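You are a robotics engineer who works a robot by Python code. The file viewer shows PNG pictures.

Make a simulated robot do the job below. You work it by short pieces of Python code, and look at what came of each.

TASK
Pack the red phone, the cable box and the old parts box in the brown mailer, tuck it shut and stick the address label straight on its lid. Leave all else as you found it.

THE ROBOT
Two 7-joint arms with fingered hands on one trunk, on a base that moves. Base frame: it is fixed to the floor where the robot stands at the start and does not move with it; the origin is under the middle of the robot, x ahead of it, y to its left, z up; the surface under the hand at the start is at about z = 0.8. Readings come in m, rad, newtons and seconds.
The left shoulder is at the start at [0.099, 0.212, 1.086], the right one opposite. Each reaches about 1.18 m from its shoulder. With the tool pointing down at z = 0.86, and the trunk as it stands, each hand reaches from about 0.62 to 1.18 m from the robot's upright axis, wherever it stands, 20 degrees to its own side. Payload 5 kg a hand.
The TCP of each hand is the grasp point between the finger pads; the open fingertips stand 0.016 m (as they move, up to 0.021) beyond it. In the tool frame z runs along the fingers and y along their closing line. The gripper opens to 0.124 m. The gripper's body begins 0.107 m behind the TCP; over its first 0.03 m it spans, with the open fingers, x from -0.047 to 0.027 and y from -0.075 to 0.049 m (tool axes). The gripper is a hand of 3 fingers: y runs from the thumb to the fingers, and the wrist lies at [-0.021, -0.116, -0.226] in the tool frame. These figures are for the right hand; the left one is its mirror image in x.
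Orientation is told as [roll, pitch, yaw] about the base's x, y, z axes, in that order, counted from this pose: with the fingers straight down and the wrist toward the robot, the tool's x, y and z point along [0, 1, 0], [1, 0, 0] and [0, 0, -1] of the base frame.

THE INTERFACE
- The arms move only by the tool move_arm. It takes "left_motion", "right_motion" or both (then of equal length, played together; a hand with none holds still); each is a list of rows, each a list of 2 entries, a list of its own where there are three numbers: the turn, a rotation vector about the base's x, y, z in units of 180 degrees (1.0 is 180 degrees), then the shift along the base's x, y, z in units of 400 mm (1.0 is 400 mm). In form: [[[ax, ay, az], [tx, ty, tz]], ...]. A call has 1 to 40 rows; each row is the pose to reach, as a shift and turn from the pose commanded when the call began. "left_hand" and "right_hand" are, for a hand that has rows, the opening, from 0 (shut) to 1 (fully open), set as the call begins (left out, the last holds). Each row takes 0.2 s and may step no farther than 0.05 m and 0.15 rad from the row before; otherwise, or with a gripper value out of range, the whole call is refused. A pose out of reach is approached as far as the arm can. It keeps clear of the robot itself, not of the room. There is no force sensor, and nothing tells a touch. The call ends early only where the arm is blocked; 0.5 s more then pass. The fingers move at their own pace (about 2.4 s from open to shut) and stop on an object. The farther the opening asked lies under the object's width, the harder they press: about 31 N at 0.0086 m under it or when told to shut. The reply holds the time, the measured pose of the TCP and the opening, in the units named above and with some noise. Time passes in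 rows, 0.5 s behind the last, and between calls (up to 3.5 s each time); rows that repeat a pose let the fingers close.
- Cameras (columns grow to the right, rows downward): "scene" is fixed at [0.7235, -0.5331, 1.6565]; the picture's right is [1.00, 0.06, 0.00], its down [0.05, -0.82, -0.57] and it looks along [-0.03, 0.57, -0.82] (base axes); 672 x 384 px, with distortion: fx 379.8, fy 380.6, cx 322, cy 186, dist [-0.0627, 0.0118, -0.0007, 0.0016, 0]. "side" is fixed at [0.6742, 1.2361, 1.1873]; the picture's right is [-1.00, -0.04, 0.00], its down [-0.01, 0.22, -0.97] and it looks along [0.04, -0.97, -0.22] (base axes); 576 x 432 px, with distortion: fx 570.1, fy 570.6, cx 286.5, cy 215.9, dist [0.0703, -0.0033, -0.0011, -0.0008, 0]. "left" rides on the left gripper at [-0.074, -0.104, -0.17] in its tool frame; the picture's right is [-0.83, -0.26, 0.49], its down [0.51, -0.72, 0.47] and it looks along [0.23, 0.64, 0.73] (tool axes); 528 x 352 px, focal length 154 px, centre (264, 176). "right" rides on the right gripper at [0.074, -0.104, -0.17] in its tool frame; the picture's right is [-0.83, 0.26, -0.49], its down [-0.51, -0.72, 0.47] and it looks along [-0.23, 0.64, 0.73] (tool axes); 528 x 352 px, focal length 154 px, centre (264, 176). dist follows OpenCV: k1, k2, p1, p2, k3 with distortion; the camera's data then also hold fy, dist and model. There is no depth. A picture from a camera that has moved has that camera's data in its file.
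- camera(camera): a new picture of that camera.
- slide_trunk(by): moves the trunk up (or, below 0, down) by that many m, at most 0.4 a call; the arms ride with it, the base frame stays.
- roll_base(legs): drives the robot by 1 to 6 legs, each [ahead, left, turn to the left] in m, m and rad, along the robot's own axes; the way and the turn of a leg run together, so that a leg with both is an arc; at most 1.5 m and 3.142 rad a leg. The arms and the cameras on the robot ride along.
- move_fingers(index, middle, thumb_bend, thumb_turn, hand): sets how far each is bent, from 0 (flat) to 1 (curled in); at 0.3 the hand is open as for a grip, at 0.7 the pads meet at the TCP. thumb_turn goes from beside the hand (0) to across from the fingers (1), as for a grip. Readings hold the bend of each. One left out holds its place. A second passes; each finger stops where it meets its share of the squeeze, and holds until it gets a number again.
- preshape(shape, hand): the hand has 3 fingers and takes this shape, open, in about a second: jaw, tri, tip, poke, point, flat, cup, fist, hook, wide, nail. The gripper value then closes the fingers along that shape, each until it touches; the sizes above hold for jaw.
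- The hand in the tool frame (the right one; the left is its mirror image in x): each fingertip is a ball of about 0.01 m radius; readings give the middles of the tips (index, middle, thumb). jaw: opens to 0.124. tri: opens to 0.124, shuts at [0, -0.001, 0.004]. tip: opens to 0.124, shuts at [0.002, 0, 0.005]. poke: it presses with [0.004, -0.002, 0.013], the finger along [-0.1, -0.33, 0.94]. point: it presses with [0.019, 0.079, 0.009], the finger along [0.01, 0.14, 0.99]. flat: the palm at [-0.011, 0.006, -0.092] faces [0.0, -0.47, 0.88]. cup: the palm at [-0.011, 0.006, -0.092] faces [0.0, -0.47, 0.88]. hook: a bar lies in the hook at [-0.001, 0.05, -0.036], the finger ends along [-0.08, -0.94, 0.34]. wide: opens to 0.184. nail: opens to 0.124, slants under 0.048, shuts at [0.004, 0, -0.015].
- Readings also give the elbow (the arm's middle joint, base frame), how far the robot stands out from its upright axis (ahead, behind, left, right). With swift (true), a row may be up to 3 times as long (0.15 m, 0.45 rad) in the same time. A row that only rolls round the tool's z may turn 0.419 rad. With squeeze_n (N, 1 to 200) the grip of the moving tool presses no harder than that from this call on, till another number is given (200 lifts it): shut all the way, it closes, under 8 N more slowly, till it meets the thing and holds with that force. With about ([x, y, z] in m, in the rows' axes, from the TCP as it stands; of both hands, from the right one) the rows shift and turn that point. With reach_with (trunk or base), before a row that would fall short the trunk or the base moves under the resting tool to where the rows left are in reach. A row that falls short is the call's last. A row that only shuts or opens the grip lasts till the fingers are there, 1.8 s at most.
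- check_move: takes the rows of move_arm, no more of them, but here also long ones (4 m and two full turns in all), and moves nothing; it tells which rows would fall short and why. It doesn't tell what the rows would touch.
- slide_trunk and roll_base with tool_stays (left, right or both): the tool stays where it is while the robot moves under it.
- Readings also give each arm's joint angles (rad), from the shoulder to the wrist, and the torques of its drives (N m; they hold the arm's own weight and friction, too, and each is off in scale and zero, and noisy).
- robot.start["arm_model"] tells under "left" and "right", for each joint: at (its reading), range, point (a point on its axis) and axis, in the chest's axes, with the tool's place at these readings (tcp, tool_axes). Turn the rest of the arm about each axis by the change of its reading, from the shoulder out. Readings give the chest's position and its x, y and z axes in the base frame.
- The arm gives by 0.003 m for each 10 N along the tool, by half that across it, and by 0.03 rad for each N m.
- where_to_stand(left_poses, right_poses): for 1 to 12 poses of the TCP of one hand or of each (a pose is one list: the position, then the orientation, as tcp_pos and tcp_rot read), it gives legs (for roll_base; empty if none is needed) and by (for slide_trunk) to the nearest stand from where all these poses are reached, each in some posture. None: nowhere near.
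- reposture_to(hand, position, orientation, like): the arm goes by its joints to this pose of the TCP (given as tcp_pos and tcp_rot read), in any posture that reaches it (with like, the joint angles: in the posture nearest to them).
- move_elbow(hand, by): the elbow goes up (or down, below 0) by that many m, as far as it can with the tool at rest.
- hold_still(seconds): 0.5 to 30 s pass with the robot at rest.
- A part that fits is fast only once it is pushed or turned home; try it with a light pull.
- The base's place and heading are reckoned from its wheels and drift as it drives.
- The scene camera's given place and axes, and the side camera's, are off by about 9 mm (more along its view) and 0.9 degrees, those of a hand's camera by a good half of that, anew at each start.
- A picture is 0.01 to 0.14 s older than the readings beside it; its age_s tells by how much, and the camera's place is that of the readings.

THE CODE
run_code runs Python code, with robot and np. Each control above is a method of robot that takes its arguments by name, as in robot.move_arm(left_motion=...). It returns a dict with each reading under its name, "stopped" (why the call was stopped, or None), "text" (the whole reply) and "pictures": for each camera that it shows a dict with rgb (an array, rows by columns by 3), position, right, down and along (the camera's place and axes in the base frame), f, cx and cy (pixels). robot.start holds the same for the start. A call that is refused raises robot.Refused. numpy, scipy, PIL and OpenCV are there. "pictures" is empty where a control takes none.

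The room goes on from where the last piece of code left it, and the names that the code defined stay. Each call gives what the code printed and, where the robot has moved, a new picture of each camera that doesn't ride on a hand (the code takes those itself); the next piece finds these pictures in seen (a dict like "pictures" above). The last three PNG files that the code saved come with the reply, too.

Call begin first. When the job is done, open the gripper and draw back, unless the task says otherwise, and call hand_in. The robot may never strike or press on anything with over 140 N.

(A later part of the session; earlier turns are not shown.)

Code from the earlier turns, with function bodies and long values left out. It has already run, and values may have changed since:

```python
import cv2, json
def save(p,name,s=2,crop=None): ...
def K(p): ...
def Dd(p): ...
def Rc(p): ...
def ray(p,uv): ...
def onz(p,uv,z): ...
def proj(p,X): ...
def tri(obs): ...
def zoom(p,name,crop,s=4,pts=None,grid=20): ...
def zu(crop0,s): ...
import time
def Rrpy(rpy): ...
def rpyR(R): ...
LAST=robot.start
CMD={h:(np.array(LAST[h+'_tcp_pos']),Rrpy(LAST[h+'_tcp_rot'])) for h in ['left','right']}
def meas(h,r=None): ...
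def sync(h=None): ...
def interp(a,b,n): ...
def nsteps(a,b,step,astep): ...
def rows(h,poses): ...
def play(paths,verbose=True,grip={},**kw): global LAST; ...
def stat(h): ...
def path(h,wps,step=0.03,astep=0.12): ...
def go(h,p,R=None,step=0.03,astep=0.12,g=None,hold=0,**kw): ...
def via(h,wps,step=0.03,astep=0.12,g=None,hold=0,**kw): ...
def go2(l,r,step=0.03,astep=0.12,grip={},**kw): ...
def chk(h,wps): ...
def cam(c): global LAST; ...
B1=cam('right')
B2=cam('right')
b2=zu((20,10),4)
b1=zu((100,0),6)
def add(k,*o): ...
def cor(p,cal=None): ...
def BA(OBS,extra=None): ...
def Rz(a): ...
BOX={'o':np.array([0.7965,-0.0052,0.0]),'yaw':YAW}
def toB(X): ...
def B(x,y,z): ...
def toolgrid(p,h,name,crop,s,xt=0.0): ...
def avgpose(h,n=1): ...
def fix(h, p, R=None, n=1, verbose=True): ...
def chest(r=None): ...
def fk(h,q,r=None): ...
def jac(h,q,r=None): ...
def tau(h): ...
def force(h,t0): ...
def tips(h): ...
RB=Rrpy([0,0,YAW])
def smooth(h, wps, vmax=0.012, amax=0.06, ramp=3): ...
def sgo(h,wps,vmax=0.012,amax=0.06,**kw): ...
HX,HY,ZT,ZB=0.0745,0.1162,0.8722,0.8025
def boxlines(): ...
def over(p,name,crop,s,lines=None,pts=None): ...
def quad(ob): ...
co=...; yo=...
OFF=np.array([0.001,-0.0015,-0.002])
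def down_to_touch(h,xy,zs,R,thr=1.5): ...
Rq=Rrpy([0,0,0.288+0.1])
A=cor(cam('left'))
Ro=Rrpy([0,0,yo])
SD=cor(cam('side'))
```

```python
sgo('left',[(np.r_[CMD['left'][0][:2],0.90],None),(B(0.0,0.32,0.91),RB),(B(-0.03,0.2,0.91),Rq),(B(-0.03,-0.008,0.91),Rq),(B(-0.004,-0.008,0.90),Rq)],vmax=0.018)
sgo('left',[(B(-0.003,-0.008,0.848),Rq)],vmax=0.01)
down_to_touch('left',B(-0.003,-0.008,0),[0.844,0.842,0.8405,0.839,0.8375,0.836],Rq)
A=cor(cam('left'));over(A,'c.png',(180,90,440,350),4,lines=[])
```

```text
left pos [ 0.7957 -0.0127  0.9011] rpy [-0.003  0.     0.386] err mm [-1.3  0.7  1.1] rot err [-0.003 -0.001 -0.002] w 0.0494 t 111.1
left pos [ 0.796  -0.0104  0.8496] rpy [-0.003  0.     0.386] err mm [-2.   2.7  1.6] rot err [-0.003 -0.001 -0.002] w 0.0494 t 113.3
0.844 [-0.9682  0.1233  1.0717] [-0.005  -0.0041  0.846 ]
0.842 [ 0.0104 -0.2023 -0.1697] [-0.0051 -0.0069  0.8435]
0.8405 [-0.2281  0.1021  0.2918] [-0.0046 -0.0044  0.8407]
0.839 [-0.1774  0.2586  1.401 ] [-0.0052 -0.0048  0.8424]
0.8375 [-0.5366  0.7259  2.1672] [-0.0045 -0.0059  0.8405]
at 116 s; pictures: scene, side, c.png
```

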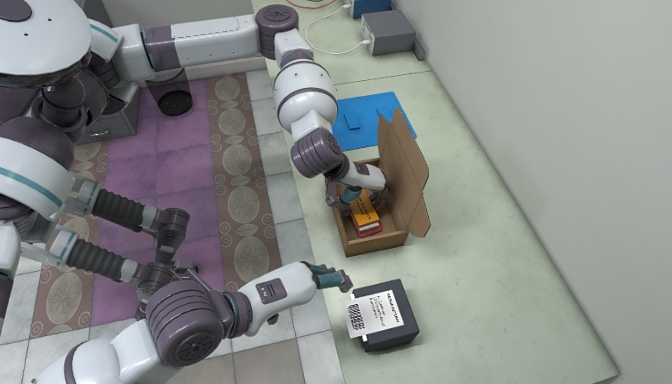

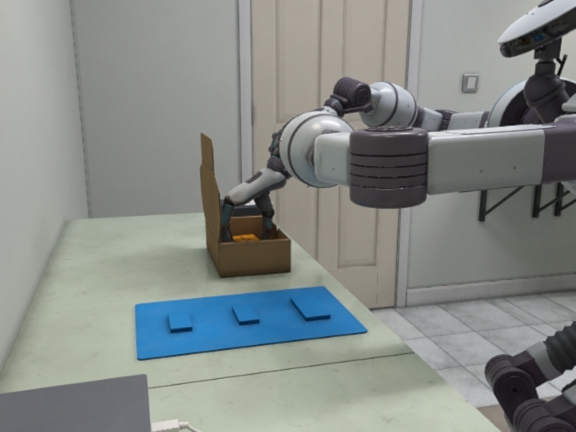

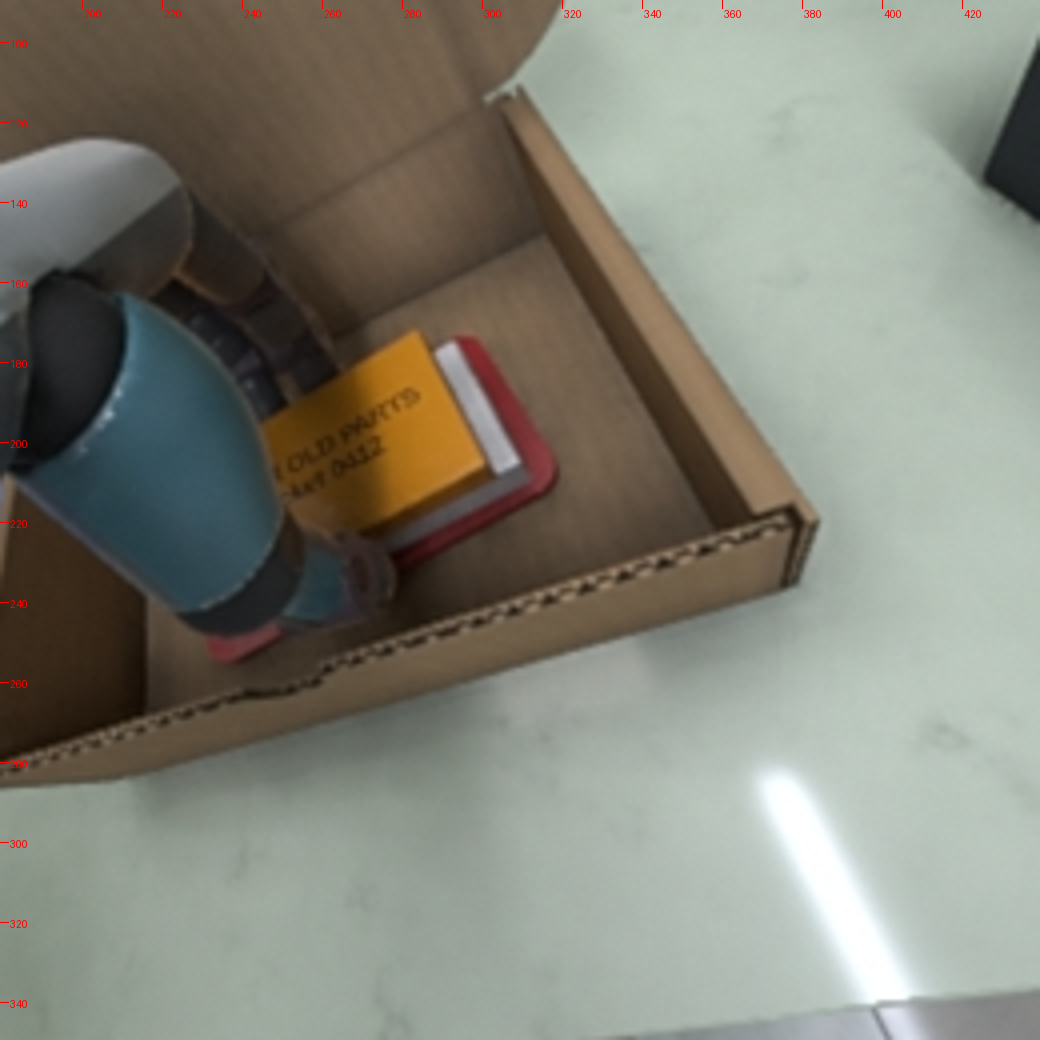

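```python
go('left',B(-0.003,-0.008,0.8385),Rq,g=0.064/0.124,hold=2)
sgo('left',[(B(-0.005,-0.008,0.90),Rq),(B(-0.05,0.02,0.93),Rq)],vmax=0.012)
sgo('left',[(B(-0.08,0.17,0.97),Rrpy([0,0,0.1]))],vmax=0.03)
A6=cam('left');B6=cam('right');SC6=cam('scene');SD6=cam('side')
over(cor(A6),'c.png',(230,0,528,300),3.5);over(cor(SC6),'a.png',(310,85,440,270),6);over(cor(B6),'b.png',(100,20,290,200),5)
```

```text
left pos [ 0.7961 -0.0116  0.8403] rpy [-0.005 -0.001  0.386] err mm [-1.9  1.5  1.8] rot err [-0.004 -0.003 -0.002] w 0.0636 t 117.0
left pos [0.742  0.0017 0.9331] rpy [-0.005 -0.001  0.386] err mm [-3.   1.3  3.1] rot err [-0.004 -0.003 -0.002] w 0.0648 t 120.3
left pos [0.673  0.1373 0.9701] rpy [-0.002  0.005  0.1  ] err mm [-0.6  1.6  0.1] rot err [-0.002  0.005  0.   ] w 0.0648 t 122.6
at 123 s; pictures: scene, side, c.png, a.png, b.png
```

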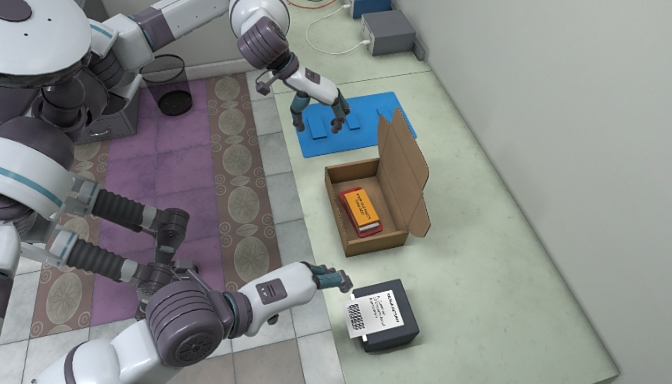

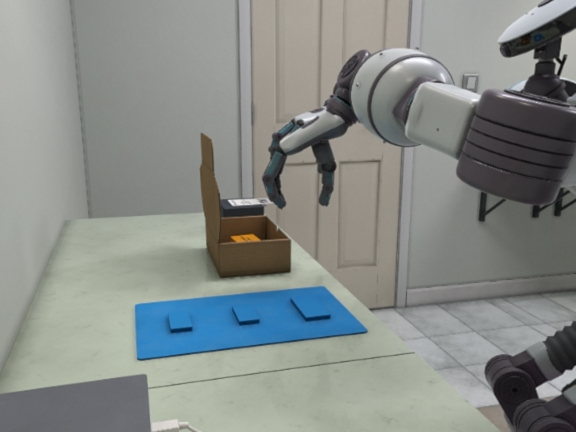

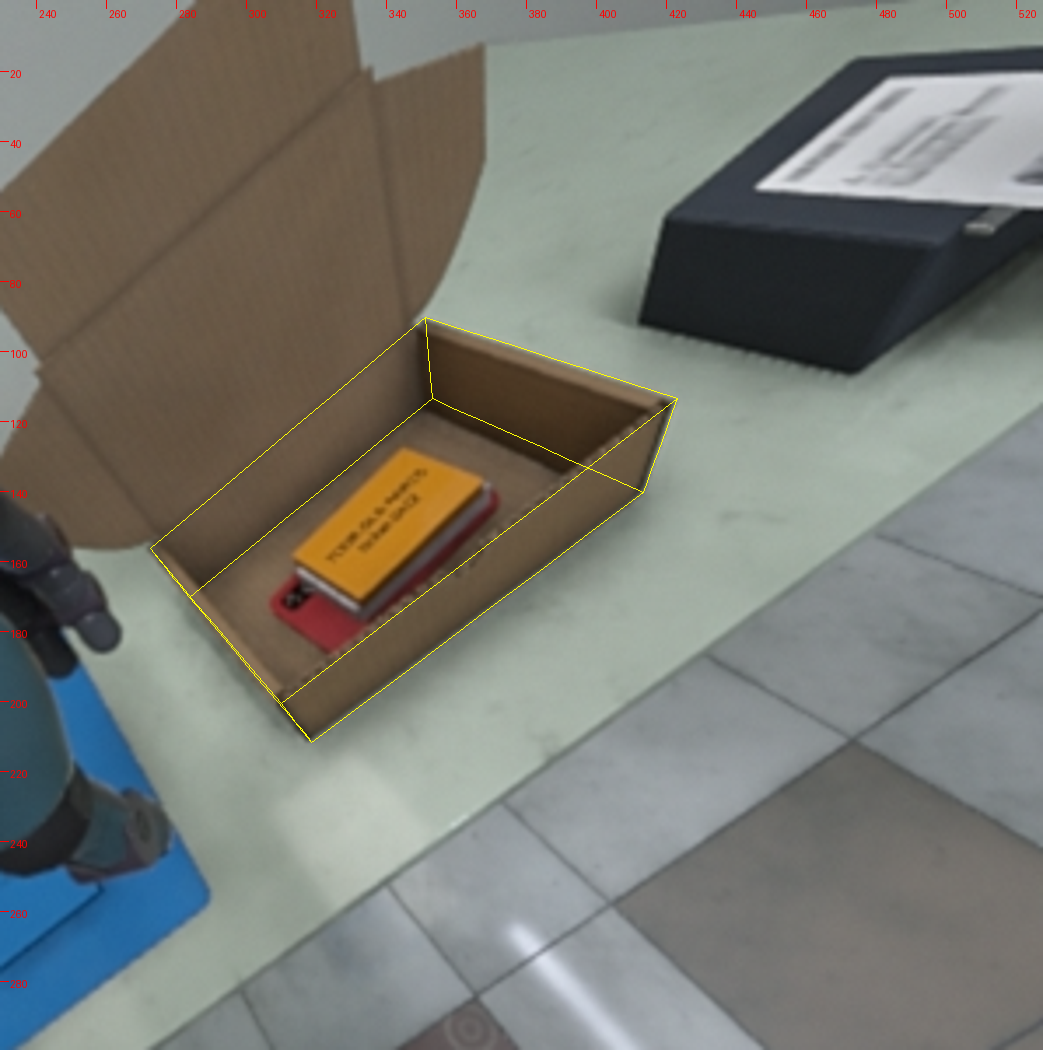

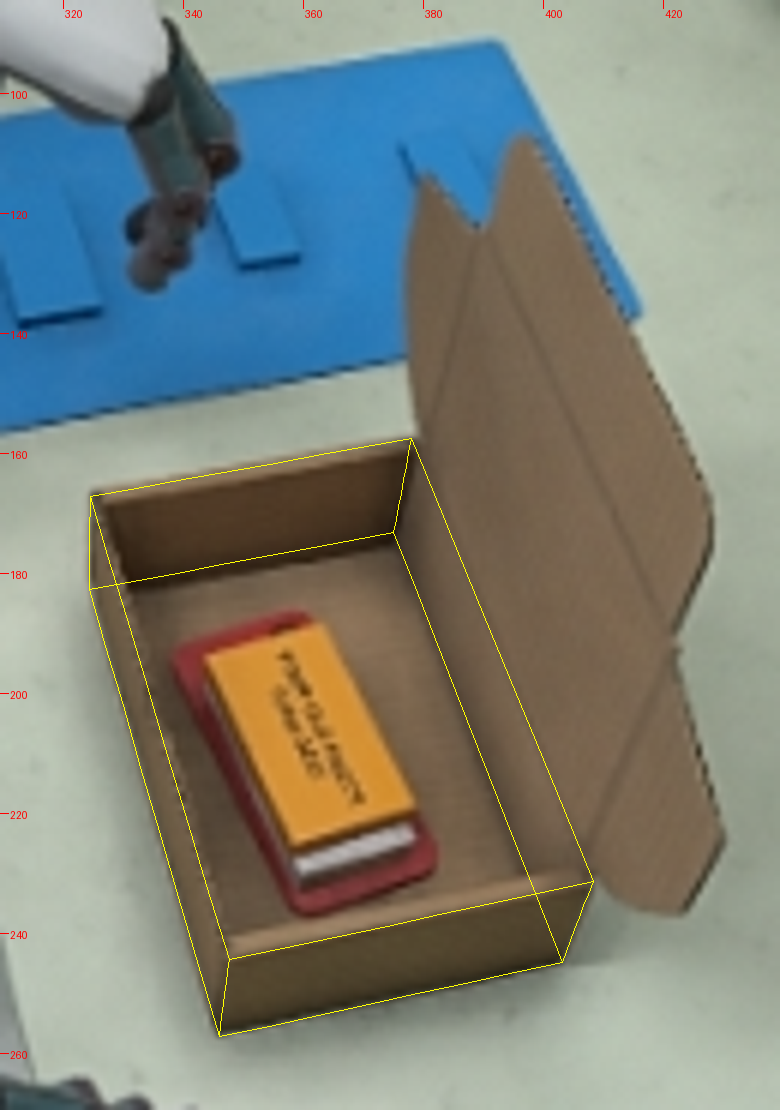

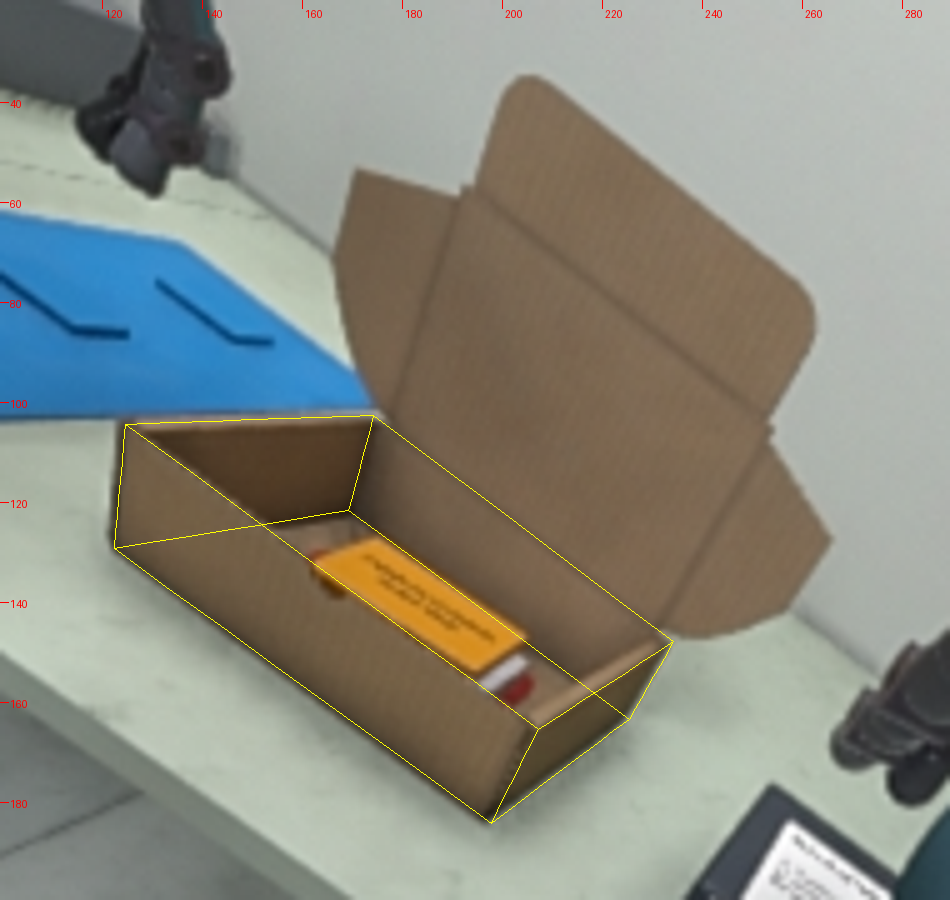

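```python
def onplane(p,uv,X0,n):
    o,d=ray(p,uv); return o+d*((X0-o)@n)/(d@n)
# outline from the start pictures (lid upright)
o0=np.array([0.7965,-0.0052,0]);n0=Rz(0.298)@np.array([1,0,0.]);X0=o0+n0*0.0742
pp=cor(B1)
for q in [(386,541),(420,547),(455,545),(500,526),(535,502),(563,480),(588,342),(397,138),(395,107),(376,92),(378,535),(384,150)]:
    print(q,(onplane(pp,b1(*q),X0,n0)-o0)@Rz(0.298))
pp=cor(B2)
for q in [(697,140),(718,55),(750,26),(775,38),(900,140),(1025,240),(1042,285),(997,360),(705,158),(980,360),(640,400),(880,540)]:
    print(q,(onplane(pp,b2(*q),X0,n0)-o0)@Rz(0.298))
LAST=robot.preshape(shape='point',hand='left');print(LAST['left_fingertips'],LAST['left_bend'])
SD=cor(cam('side'));toolgrid(SD,'left','a.png',(230,70,400,240),5)
```

```text
(386, 541) [ 0.0742 -0.1058  0.8715]
(420, 547) [ 0.0742 -0.1184  0.8765]
(455, 545) [ 0.0742 -0.1313  0.8854]
(500, 526) [ 0.0742 -0.1469  0.9038]
(535, 502) [ 0.0742 -0.1582  0.9212]
(563, 480) [ 0.0742 -0.1667  0.9357]
(588, 342) [ 0.0742 -0.1673  0.987 ]
(397, 138) [ 0.0742 -0.1071  1.0101]
(395, 107) [ 0.0742 -0.1064  1.0174]
(376, 92) [ 0.0742 -0.1013  1.018 ]
(378, 535) [ 0.0742 -0.1028  0.8725]
(384, 150) [ 0.0742 -0.1036  1.0051]
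(697, 140) [0.0742 0.0974 1.0211]
(718, 55) [0.0742 0.0986 1.0597]
(750, 26) [0.0742 0.0881 1.0785]
(775, 38) [0.0742 0.0756 1.0813]
(900, 140) [0.0742 0.003  1.0809]
(1025, 240) [ 0.0742 -0.0777  1.0813]
(1042, 285) [ 0.0742 -0.0984  1.0692]
(997, 360) [ 0.0742 -0.0986  1.0222]
(705, 158) [0.0742 0.0911 1.0162]
(980, 360) [ 0.0742 -0.0898  1.0164]
(640, 400) [0.0742 0.0882 0.8683]
(880, 540) [ 0.0742 -0.0937  0.8747]
[[-0.0191, 0.0801, -0.0004], [0.0147, -0.0092, -0.0671], [-0.0241, 0.0379, -0.0322]] [0.26, 0.98, 1.0, 0.61]
at 124 s; pictures: scene, side, a.png
```

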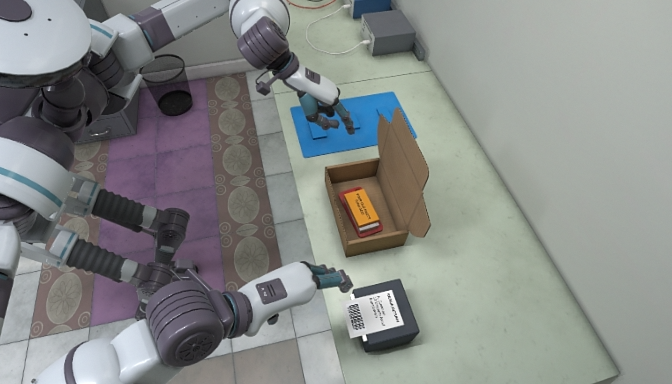

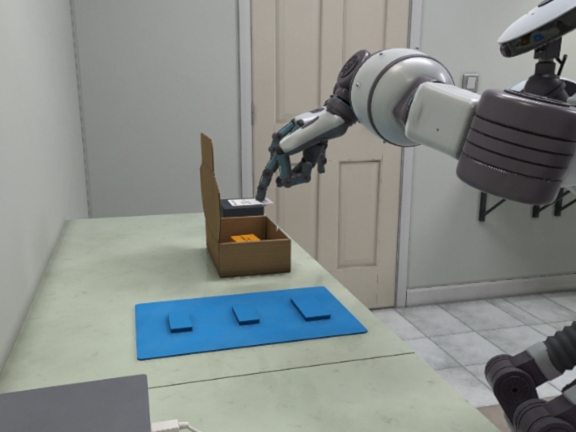

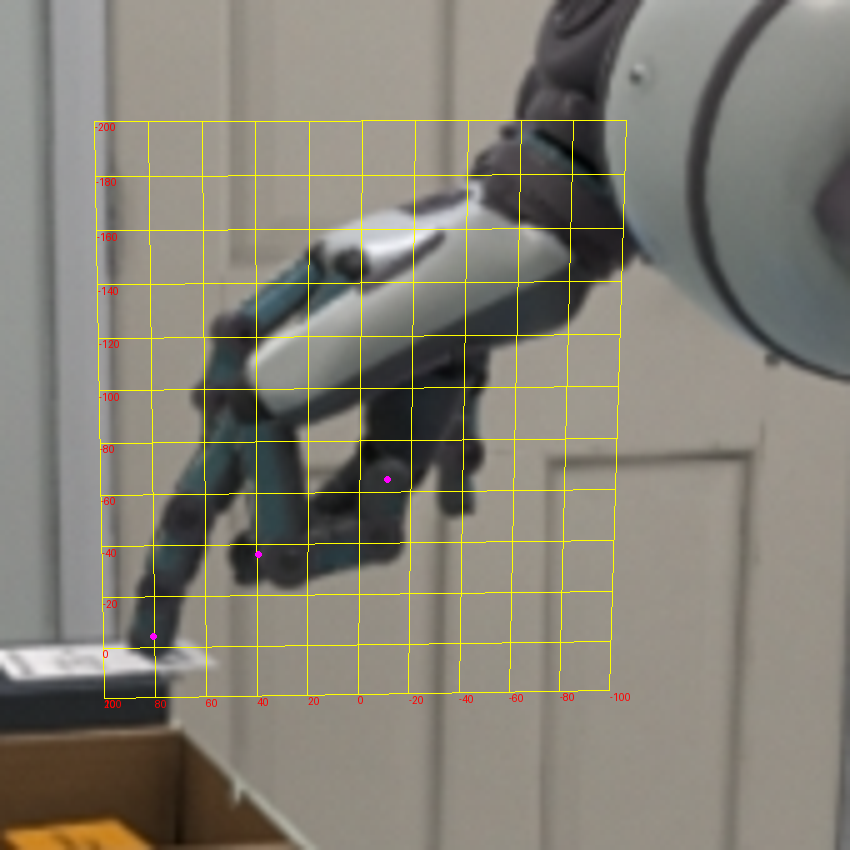

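```python
HGX,HGZ,LL,WY,FL=0.0735,0.8715,0.1455,0.1035,0.064
WING=[(0.0,0.002),(0.005,0.015),(0.014,0.028),(0.032,0.0435),(0.05,0.055),(0.064,0.063),(0.1155,0.0635),(0.1385,0.003)]
FLAP=[(0,0.098),(0.045,0.098),(0.06,0.09),(0.064,0.078)]
rad=np.radians
def lidax(th):
    th=rad(th); return np.array([-np.cos(th),0,np.sin(th)]),np.array([-np.sin(th),0,-np.cos(th)])   # along lid, inward normal
def lidpt(th,s,y,n=0):
    e,m=lidax(th); return np.array([HGX,y,HGZ])+e*s+m*n
def wingpt(th,sg,ph,s,d,off=0):
    e,m=lidax(th); ph=rad(ph); ey=np.array([0,sg,0.])
    return lidpt(th,s,sg*WY)+d*(ey*np.cos(ph)+m*np.sin(ph))+off*(ey*np.sin(ph)-m*np.cos(ph))
def flappt(th,ps,d,y,off=0):
    e,m=lidax(th); ps=rad(ps)
    return lidpt(th,LL,y)+d*(e*np.cos(ps)+m*np.sin(ps))+off*(e*np.sin(ps)-m*np.cos(ps))
def model(th,wl,wr,ps,box=True):
    L=boxlines() if box else []
    def poly(P): 
        P=[B(*x) for x in P]; return list(zip(P[:-1],P[1:]))
    L+=poly([lidpt(th,0,WY),lidpt(th,LL,WY),lidpt(th,LL,-WY),lidpt(th,0,-WY)])
    L+=poly([wingpt(th,1,wl,*q) for q in WING])+poly([wingpt(th,-1,wr,*q) for q in WING])
    L+=poly([flappt(th,ps,d,y) for d,y in FLAP]+[flappt(th,ps,d,-y) for d,y in FLAP[::-1]])
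    return L
def RBx(yaw,pitch=0,roll=0): return Rrpy([roll,pitch,BOX['yaw']+yaw])
def tippose(X,R,tip): return (B(*X)-R@np.array(tip),R)
TL=np.array([-0.019,0.080,0.0]);TR=TL*[-1,1,1]
RL1=RBx(rad(-65),-0.15)
wp=[tippose((0.0,0.23,0.96),RL1,TL),tippose((0.10,0.22,0.935),RL1,TL),tippose((0.10,0.153,0.935),RL1,TL)]+[tippose(wingpt(92,1,ph,0.063,0.049,0.0115),RL1,TL) for ph in [0,45,90,130]]
r=chk('left',wp)
```

```text
every row is in reach
left fingertips at the last pose, as now bent (base frame): [[0.803, 0.083, 0.939], [0.764, 0.178, 0.991], [0.77, 0.113, 0.964]]
at 124 s; pictures: scene, side
```

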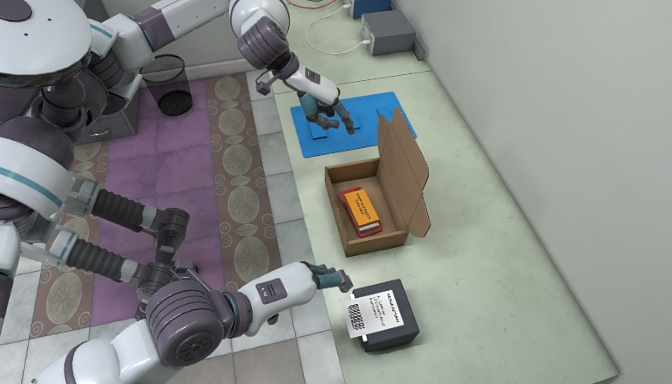

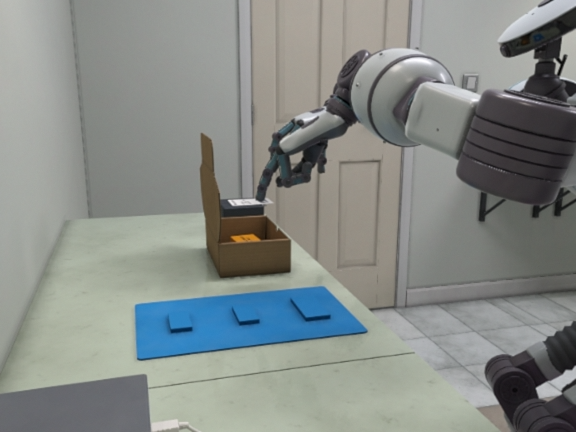

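```python
sgo('left',wp[:3],vmax=0.025,amax=0.1)
print(toB(tips('left')))
LAST=robot.preshape(shape='point',hand='right');print(LAST['right_fingertips'])
RR1=RBx(rad(65),-0.15)
wpr=[tippose((0.0,-0.23,0.99),RR1,TR),tippose((0.10,-0.22,0.945),RR1,TR),tippose((0.10,-0.153,0.935),RR1,TR)]+[tippose(wingpt(92,-1,ph,0.063,0.049,0.0115),RR1,TR) for ph in [0,45,90,130]]
r=chk('right',wpr)
print(LAST['right_joint angles'])
def look(th,wl,wr,ps,third='right',crop3=(0,0,330,260),s3=3):
    L=model(th,wl,wr,ps)
    over(cor(cam('scene')),'a.png',(310,85,450,270),5.5,lines=L);over(cor(cam('side')),'b.png',(170,110,320,290),5.5,lines=L)
    if third: over(cor(cam(third)),'c.png',crop3,s3,lines=L)
look(92,0,0,0)
```

```text
left pos [0.8101 0.2432 0.9251] rpy [-0.004 -0.144 -0.846] err mm [-2.7  0.8  2.1] rot err [ 0.002  0.007 -0.   ] w 0.0 t 128.6
[[0.0972 0.1564 0.9361]
 [0.0867 0.2566 0.9927]
 [0.0743 0.1959 0.9624]]
[[0.019, 0.0786, -0.001], [-0.0141, -0.0102, -0.0618], [0.0239, 0.041, -0.0325]]
right hand would fall short: row 1, 2, 3, 4, 5, 6, 7 (row 1: joint 7 at its end (1 is at the shoulder); short by 0.171 m and 0.838 rad; another posture of the arm reaches the last pose; with reach_with the robot looks for a place from which the rows are in reach)
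right fingertips at the last pose, as now bent (base frame): [[0.85, -0.075, 0.937], [0.868, -0.176, 0.984], [0.839, -0.117, 0.962]]
[1.545, 1.4, -0.665, 2.192, -1.768, 0.92, -2.829]
at 130 s; pictures: scene, side, a.png, b.png, c.png
```

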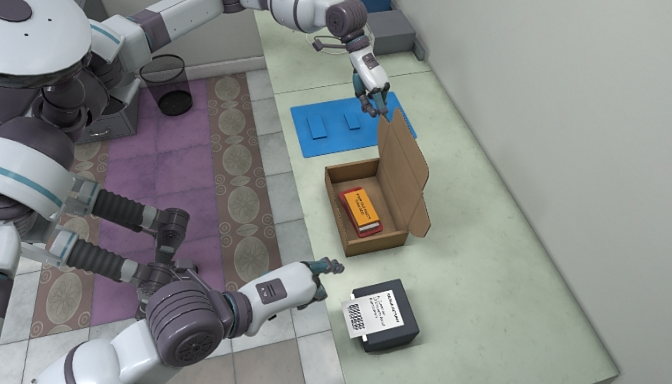

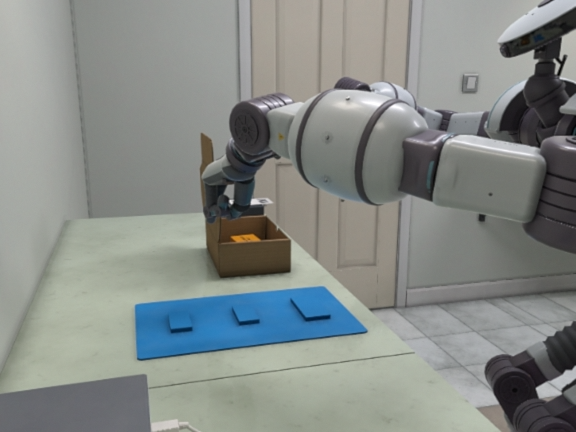

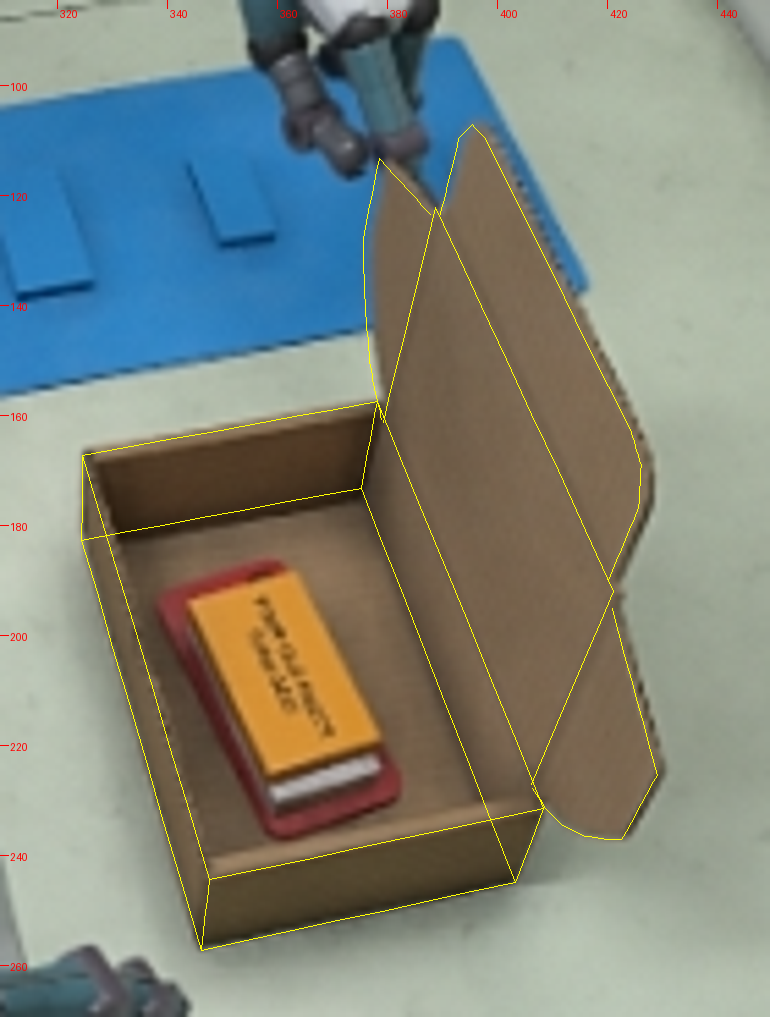

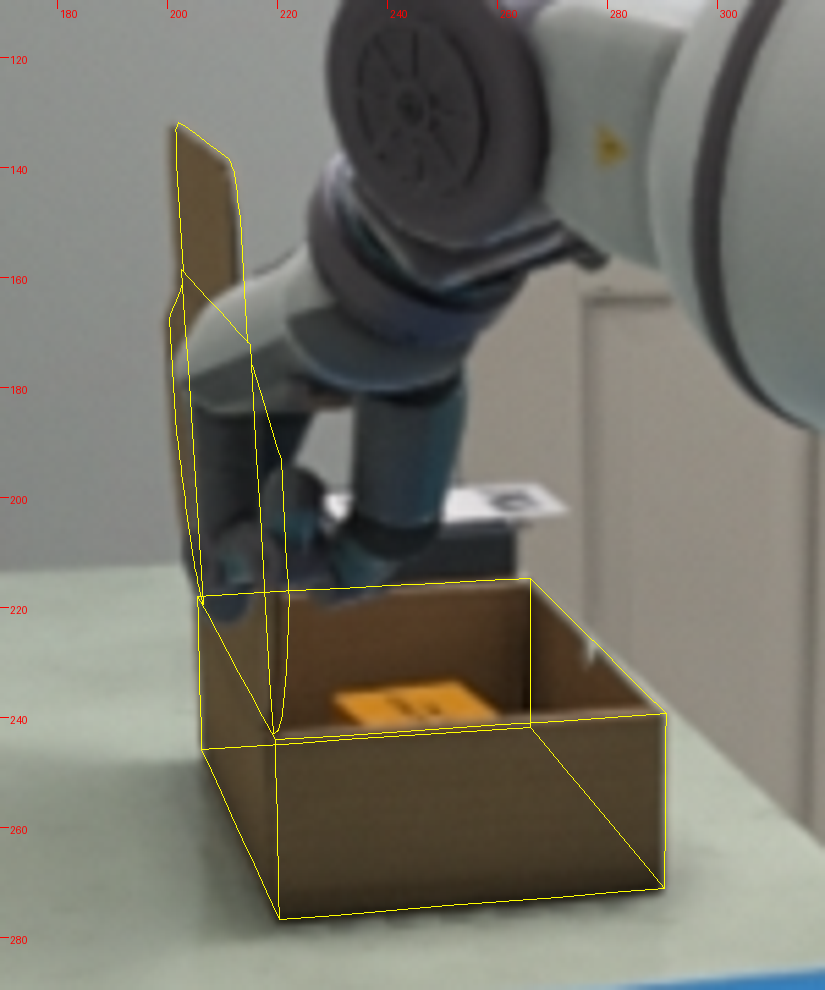

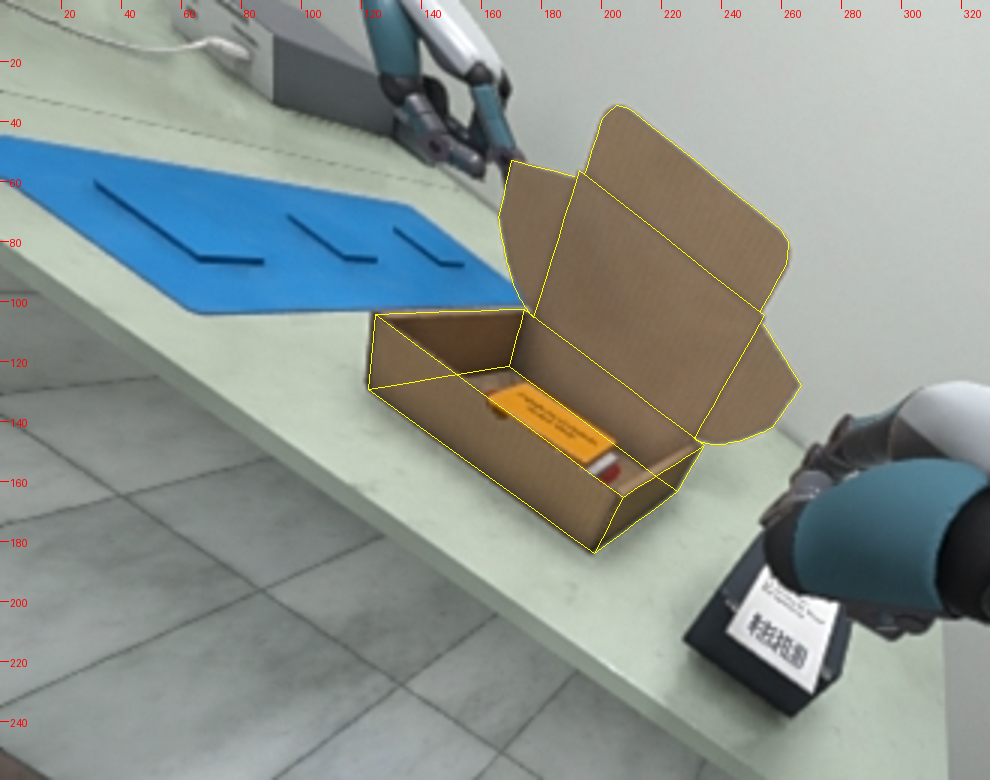

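```python
OFFL=np.array([0.002,-0.001,-0.002])
def wingpath(sg,th,phs,R,tip,off,s=0.063,d=0.047):
    out=[]
    for ph in phs:
        p,RR=tippose(wingpt(th,sg,ph,s,d,0.0115),R,tip); out.append((p+off,RR))
    return out
t0=tau('left')
sgo('left',wingpath(1,92,[0,15,30,45],RL1,TL,OFFL),vmax=0.006)
print(toB(tips('left')[0]),force('left',t0))
look(92,45,0,0,crop3=(100,20,290,200),s3=5)
```

```text
left pos [0.7703 0.2211 0.9234] rpy [-0.005 -0.15  -0.848] err mm [0.5 1.5 2. ] rot err [-0.003  0.004 -0.002] w 0.0 t 132.8
[0.052  0.1483 0.9345] [-0.8907  1.6543  2.5192]
at 133 s; pictures: scene, side, a.png, b.png, c.png
```

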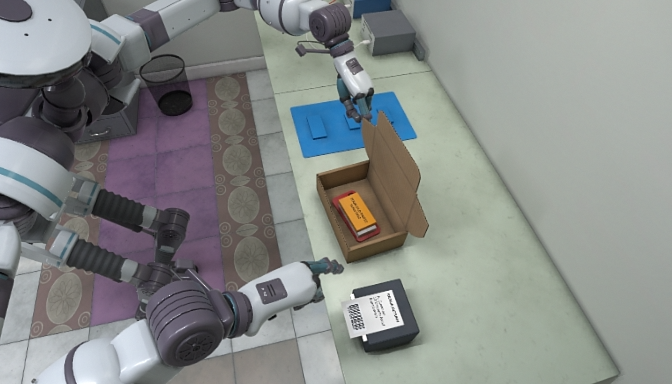

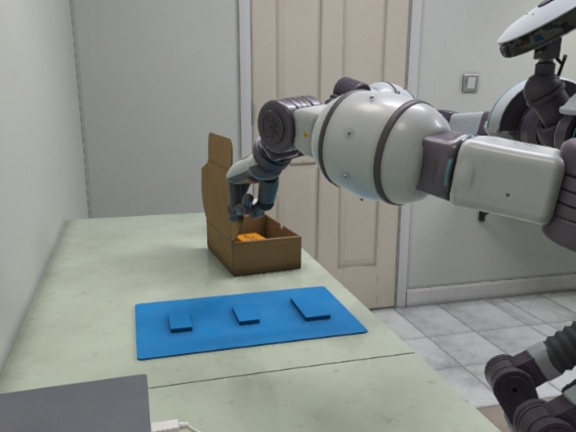

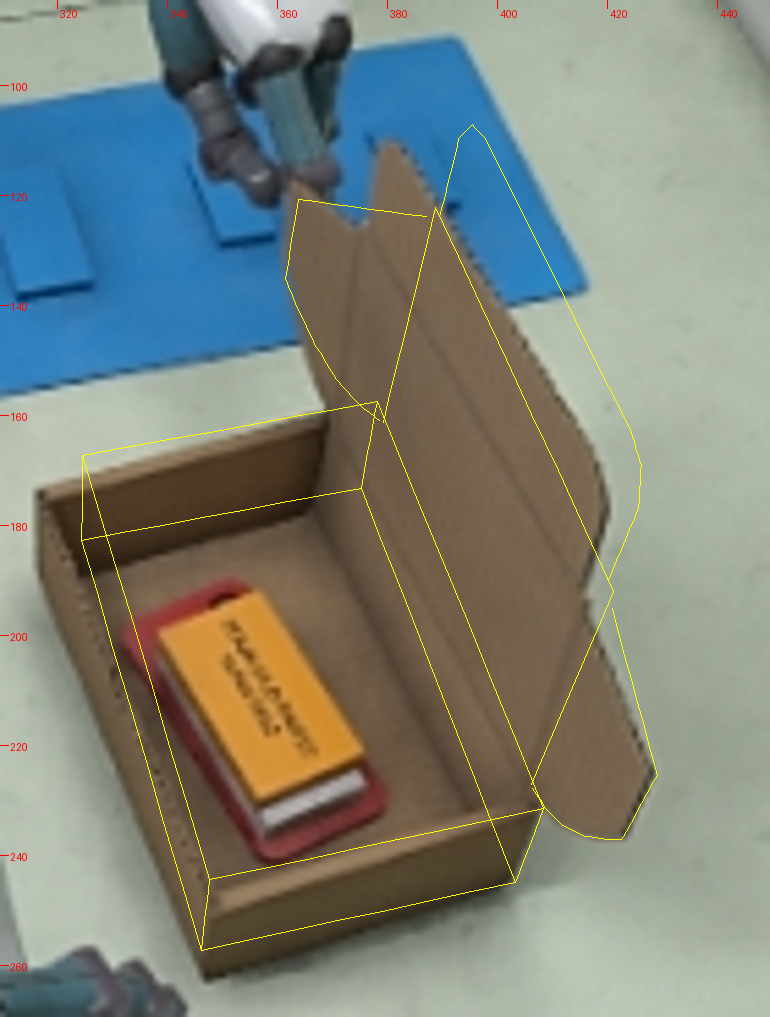

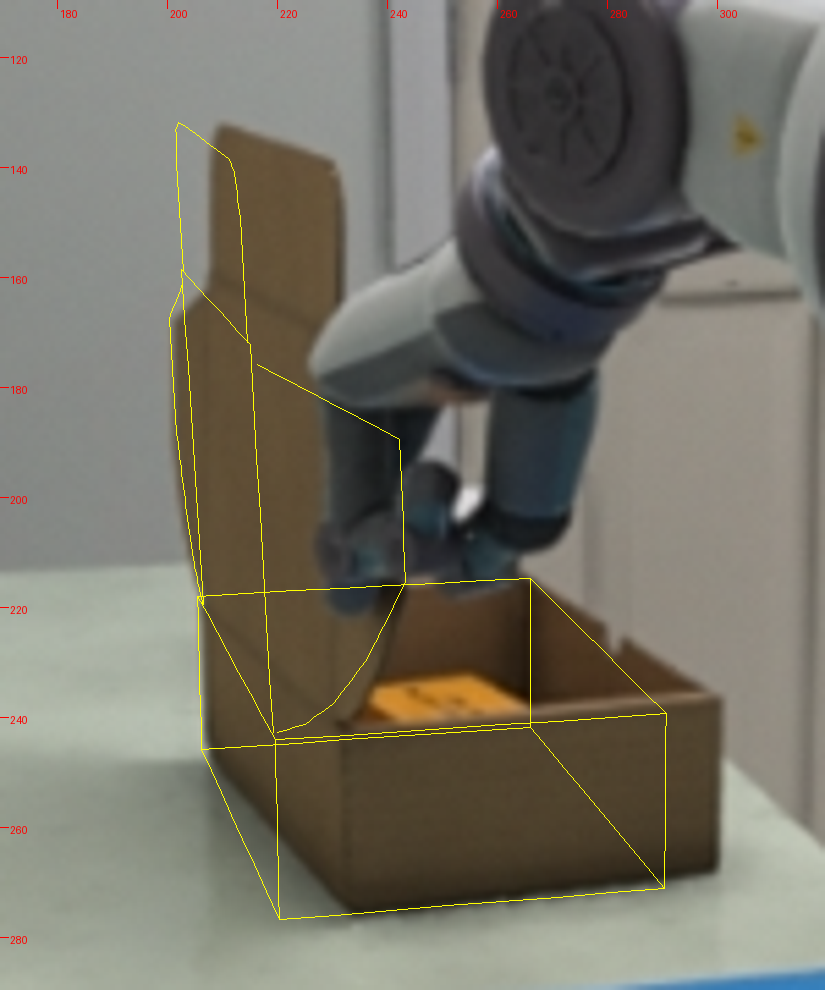

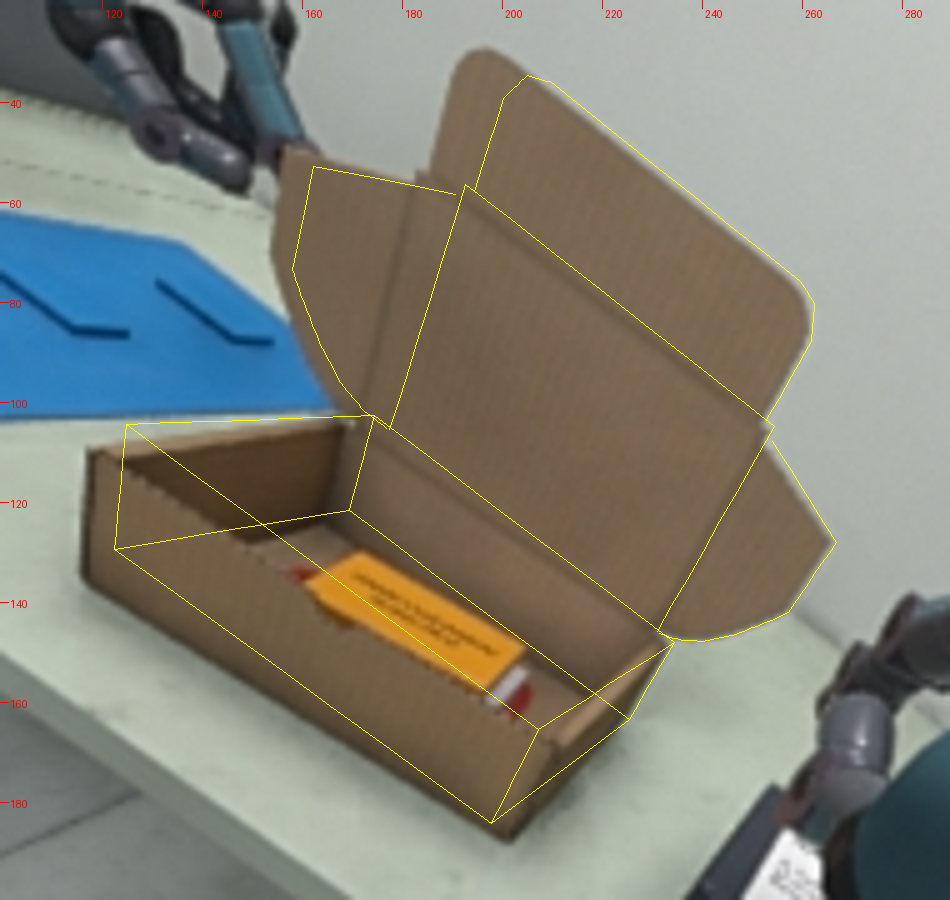

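```python
sgo('left',[tippose((0.08,0.19,0.935),RL1,TL),tippose((0.06,0.25,0.96),RL1,TL)],vmax=0.015)
from scipy.optimize import minimize
def brown(p):
    im=cv2.GaussianBlur(p['rgb'],(0,0),0.6); hsv=cv2.cvtColor(im,cv2.COLOR_RGB2HSV).astype(float)
    H,Sx,V=hsv[...,0]*2,hsv[...,1]/255,hsv[...,2]/255
    br=(H>15)&(H<52)&(Sx>0.24)&(V>0.1)&(V<0.75)
    return br
ST=dict(x=BOX['o'][0],y=BOX['o'][1],yaw=BOX['yaw'],th=90.,wl=0.,wr=0.,ps=0.)
def polys(st):
    th,wl,wr,ps=st['th'],st['wl'],st['wr'],st['ps']
    c=[(-HX,-HY),(-HX,HY),(HX,HY),(HX,-HY)];Pl=[]
    for i in range(4):
        a,b=c[i],c[(i+1)%4]; Pl.append([(*a,ZB),(*b,ZB),(*b,ZT),(*a,ZT)])
    Pl.append([(*q,ZT) for q in c])
    for n in (-0.0015,0.0015):
        Pl.append([lidpt(th,0,WY+.002,n),lidpt(th,LL,WY+.002,n),lidpt(th,LL,-WY-.002,n),lidpt(th,0,-WY-.002,n)])
        Pl.append([wingpt(th,1,wl,*q,n) for q in WING]);Pl.append([wingpt(th,-1,wr,*q,n) for q in WING])
        Pl.append([flappt(th,ps,d,y,n) for d,y in FLAP]+[flappt(th,ps,d,-y,n) for d,y in FLAP[::-1]])
    Rr=Rz(st['yaw']); return [np.array(q)@Rr.T+[st['x'],st['y'],0] for q in Pl]
def render(p,st,crop,k=3):
    m=np.zeros(((crop[3]-crop[1])*k,(crop[2]-crop[0])*k),np.uint8); Pl=polys(st)
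    allp=np.vstack(Pl); ok=(allp-p['position'])@np.array(p['along'])>0.01
    uv=np.clip((proj(p,allp)+.5-np.array(crop[:2]))*k-.5,-5000,5000); i=0
    for q in Pl:
        n=len(q)
        if ok[i:i+n].all(): cv2.fillPoly(m,[np.round(uv[i:i+n]*16).astype(np.int32)],255,cv2.LINE_8,4)
        i+=n
    return cv2.resize(m,(crop[2]-crop[0],crop[3]-crop[1]),interpolation=cv2.INTER_AREA)/255.
def fitbox(views,free=('x','y','yaw','th','wl','wr','ps'),init={}):
    st=dict(ST);st.update(init); data=[]
    for p in views:
        uv=proj(p,np.vstack(polys(st))); h,w=p['rgb'].shape[:2]
        crop=(int(np.clip(uv[:,0].min()-20,0,w-2)),int(np.clip(uv[:,1].min()-20,0,h-2)),int(np.clip(uv[:,0].max()+20,2,w)),int(np.clip(uv[:,1].max()+20,2,h)))
        br=brown(p); hsv=cv2.cvtColor(cv2.GaussianBlur(p['rgb'],(0,0),0.6),cv2.COLOR_RGB2HSV).astype(float);H,Sx,V=hsv[...,0]*2,hsv[...,1]/255,hsv[...,2]/255
        bg=((H>60)&(H<150)&(V>0.4))|((H>195)&(H<225)&(Sx>0.5)&(V>0.5))
        W=np.where(br,-1.0,np.where(bg,1.0,0.25))[crop[1]:crop[3],crop[0]:crop[2]]
        sc=(np.linalg.norm(p['position']-np.array([st['x'],st['y'],0.9]))/p['f']*400)
        data.append((p,crop,W,sc))
    unit=dict(x=.004,y=.004,yaw=.02,th=3,wl=8,wr=8,ps=8)
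    def cost(v):
        s_=dict(st)
        for k,a in zip(free,v): s_[k]=st[k]+a*unit[k]
        return sum((render(p,s_,crop)*W).sum()*sc for p,crop,W,sc in data)
    v=np.zeros(len(free))
    for sz in (1.5,0.7):
        v=minimize(cost,v,method='Nelder-Mead',options=dict(initial_simplex=np.vstack([v,v+np.eye(len(v))*sz]),xatol=0.03,fatol=0.3,maxfev=500)).x
    for k,a in zip(free,v): ST[k]=st[k]+a*unit[k]
    for k in init:
        if k not in free: ST[k]=init[k]
    BOX['o']=np.array([ST['x'],ST['y'],0]);BOX['yaw']=ST['yaw']
    print({k:round(float(x),4 if k in('x','y','yaw') else 1) for k,x in ST.items()})
def autocrop(p,m=15):
    uv=proj(p,np.vstack(polys(ST))); h,w=p['rgb'].shape[:2]
    c=(int(np.clip(uv[:,0].min()-m,0,w-2)),int(np.clip(uv[:,1].min()-m,0,h-2)),int(np.clip(uv[:,0].max()+m,2,w)),int(np.clip(uv[:,1].max()+m,2,h)))
    return c,min(7,850/max(c[2]-c[0],c[3]-c[1]))
def show(views,lines=True,m=20):
    for p,n in zip(views,'abc'):
        c,s_=autocrop(p,m); over(p,n+'.png',c,s_,lines=model(ST['th'],ST['wl'],ST['wr'],ST['ps']) if lines else [])
def snap(*cs): return [cor(cam(c)) for c in cs]
V=snap('scene','side','right'); t=time.time()
fitbox(V,init=dict(x=0.787,y=-0.015,yaw=0.39,th=90,wl=5)); print(time.time()-t); show(V)
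```

```text
left pos [0.7462 0.3243 0.9484] rpy [-0.003 -0.146 -0.847] err mm [-0.7  0.3  0.4] rot err [ 0.001  0.005 -0.001] w 0.0 t 135.6
{'x': 0.7867, 'y': -0.0161, 'yaw': 0.396, 'th': 91.8, 'wl': -3.1, 'wr': 0.6, 'ps': 3.0}
4.168830871582031
at 136 s; pictures: scene, side, a.png, b.png, c.png
```

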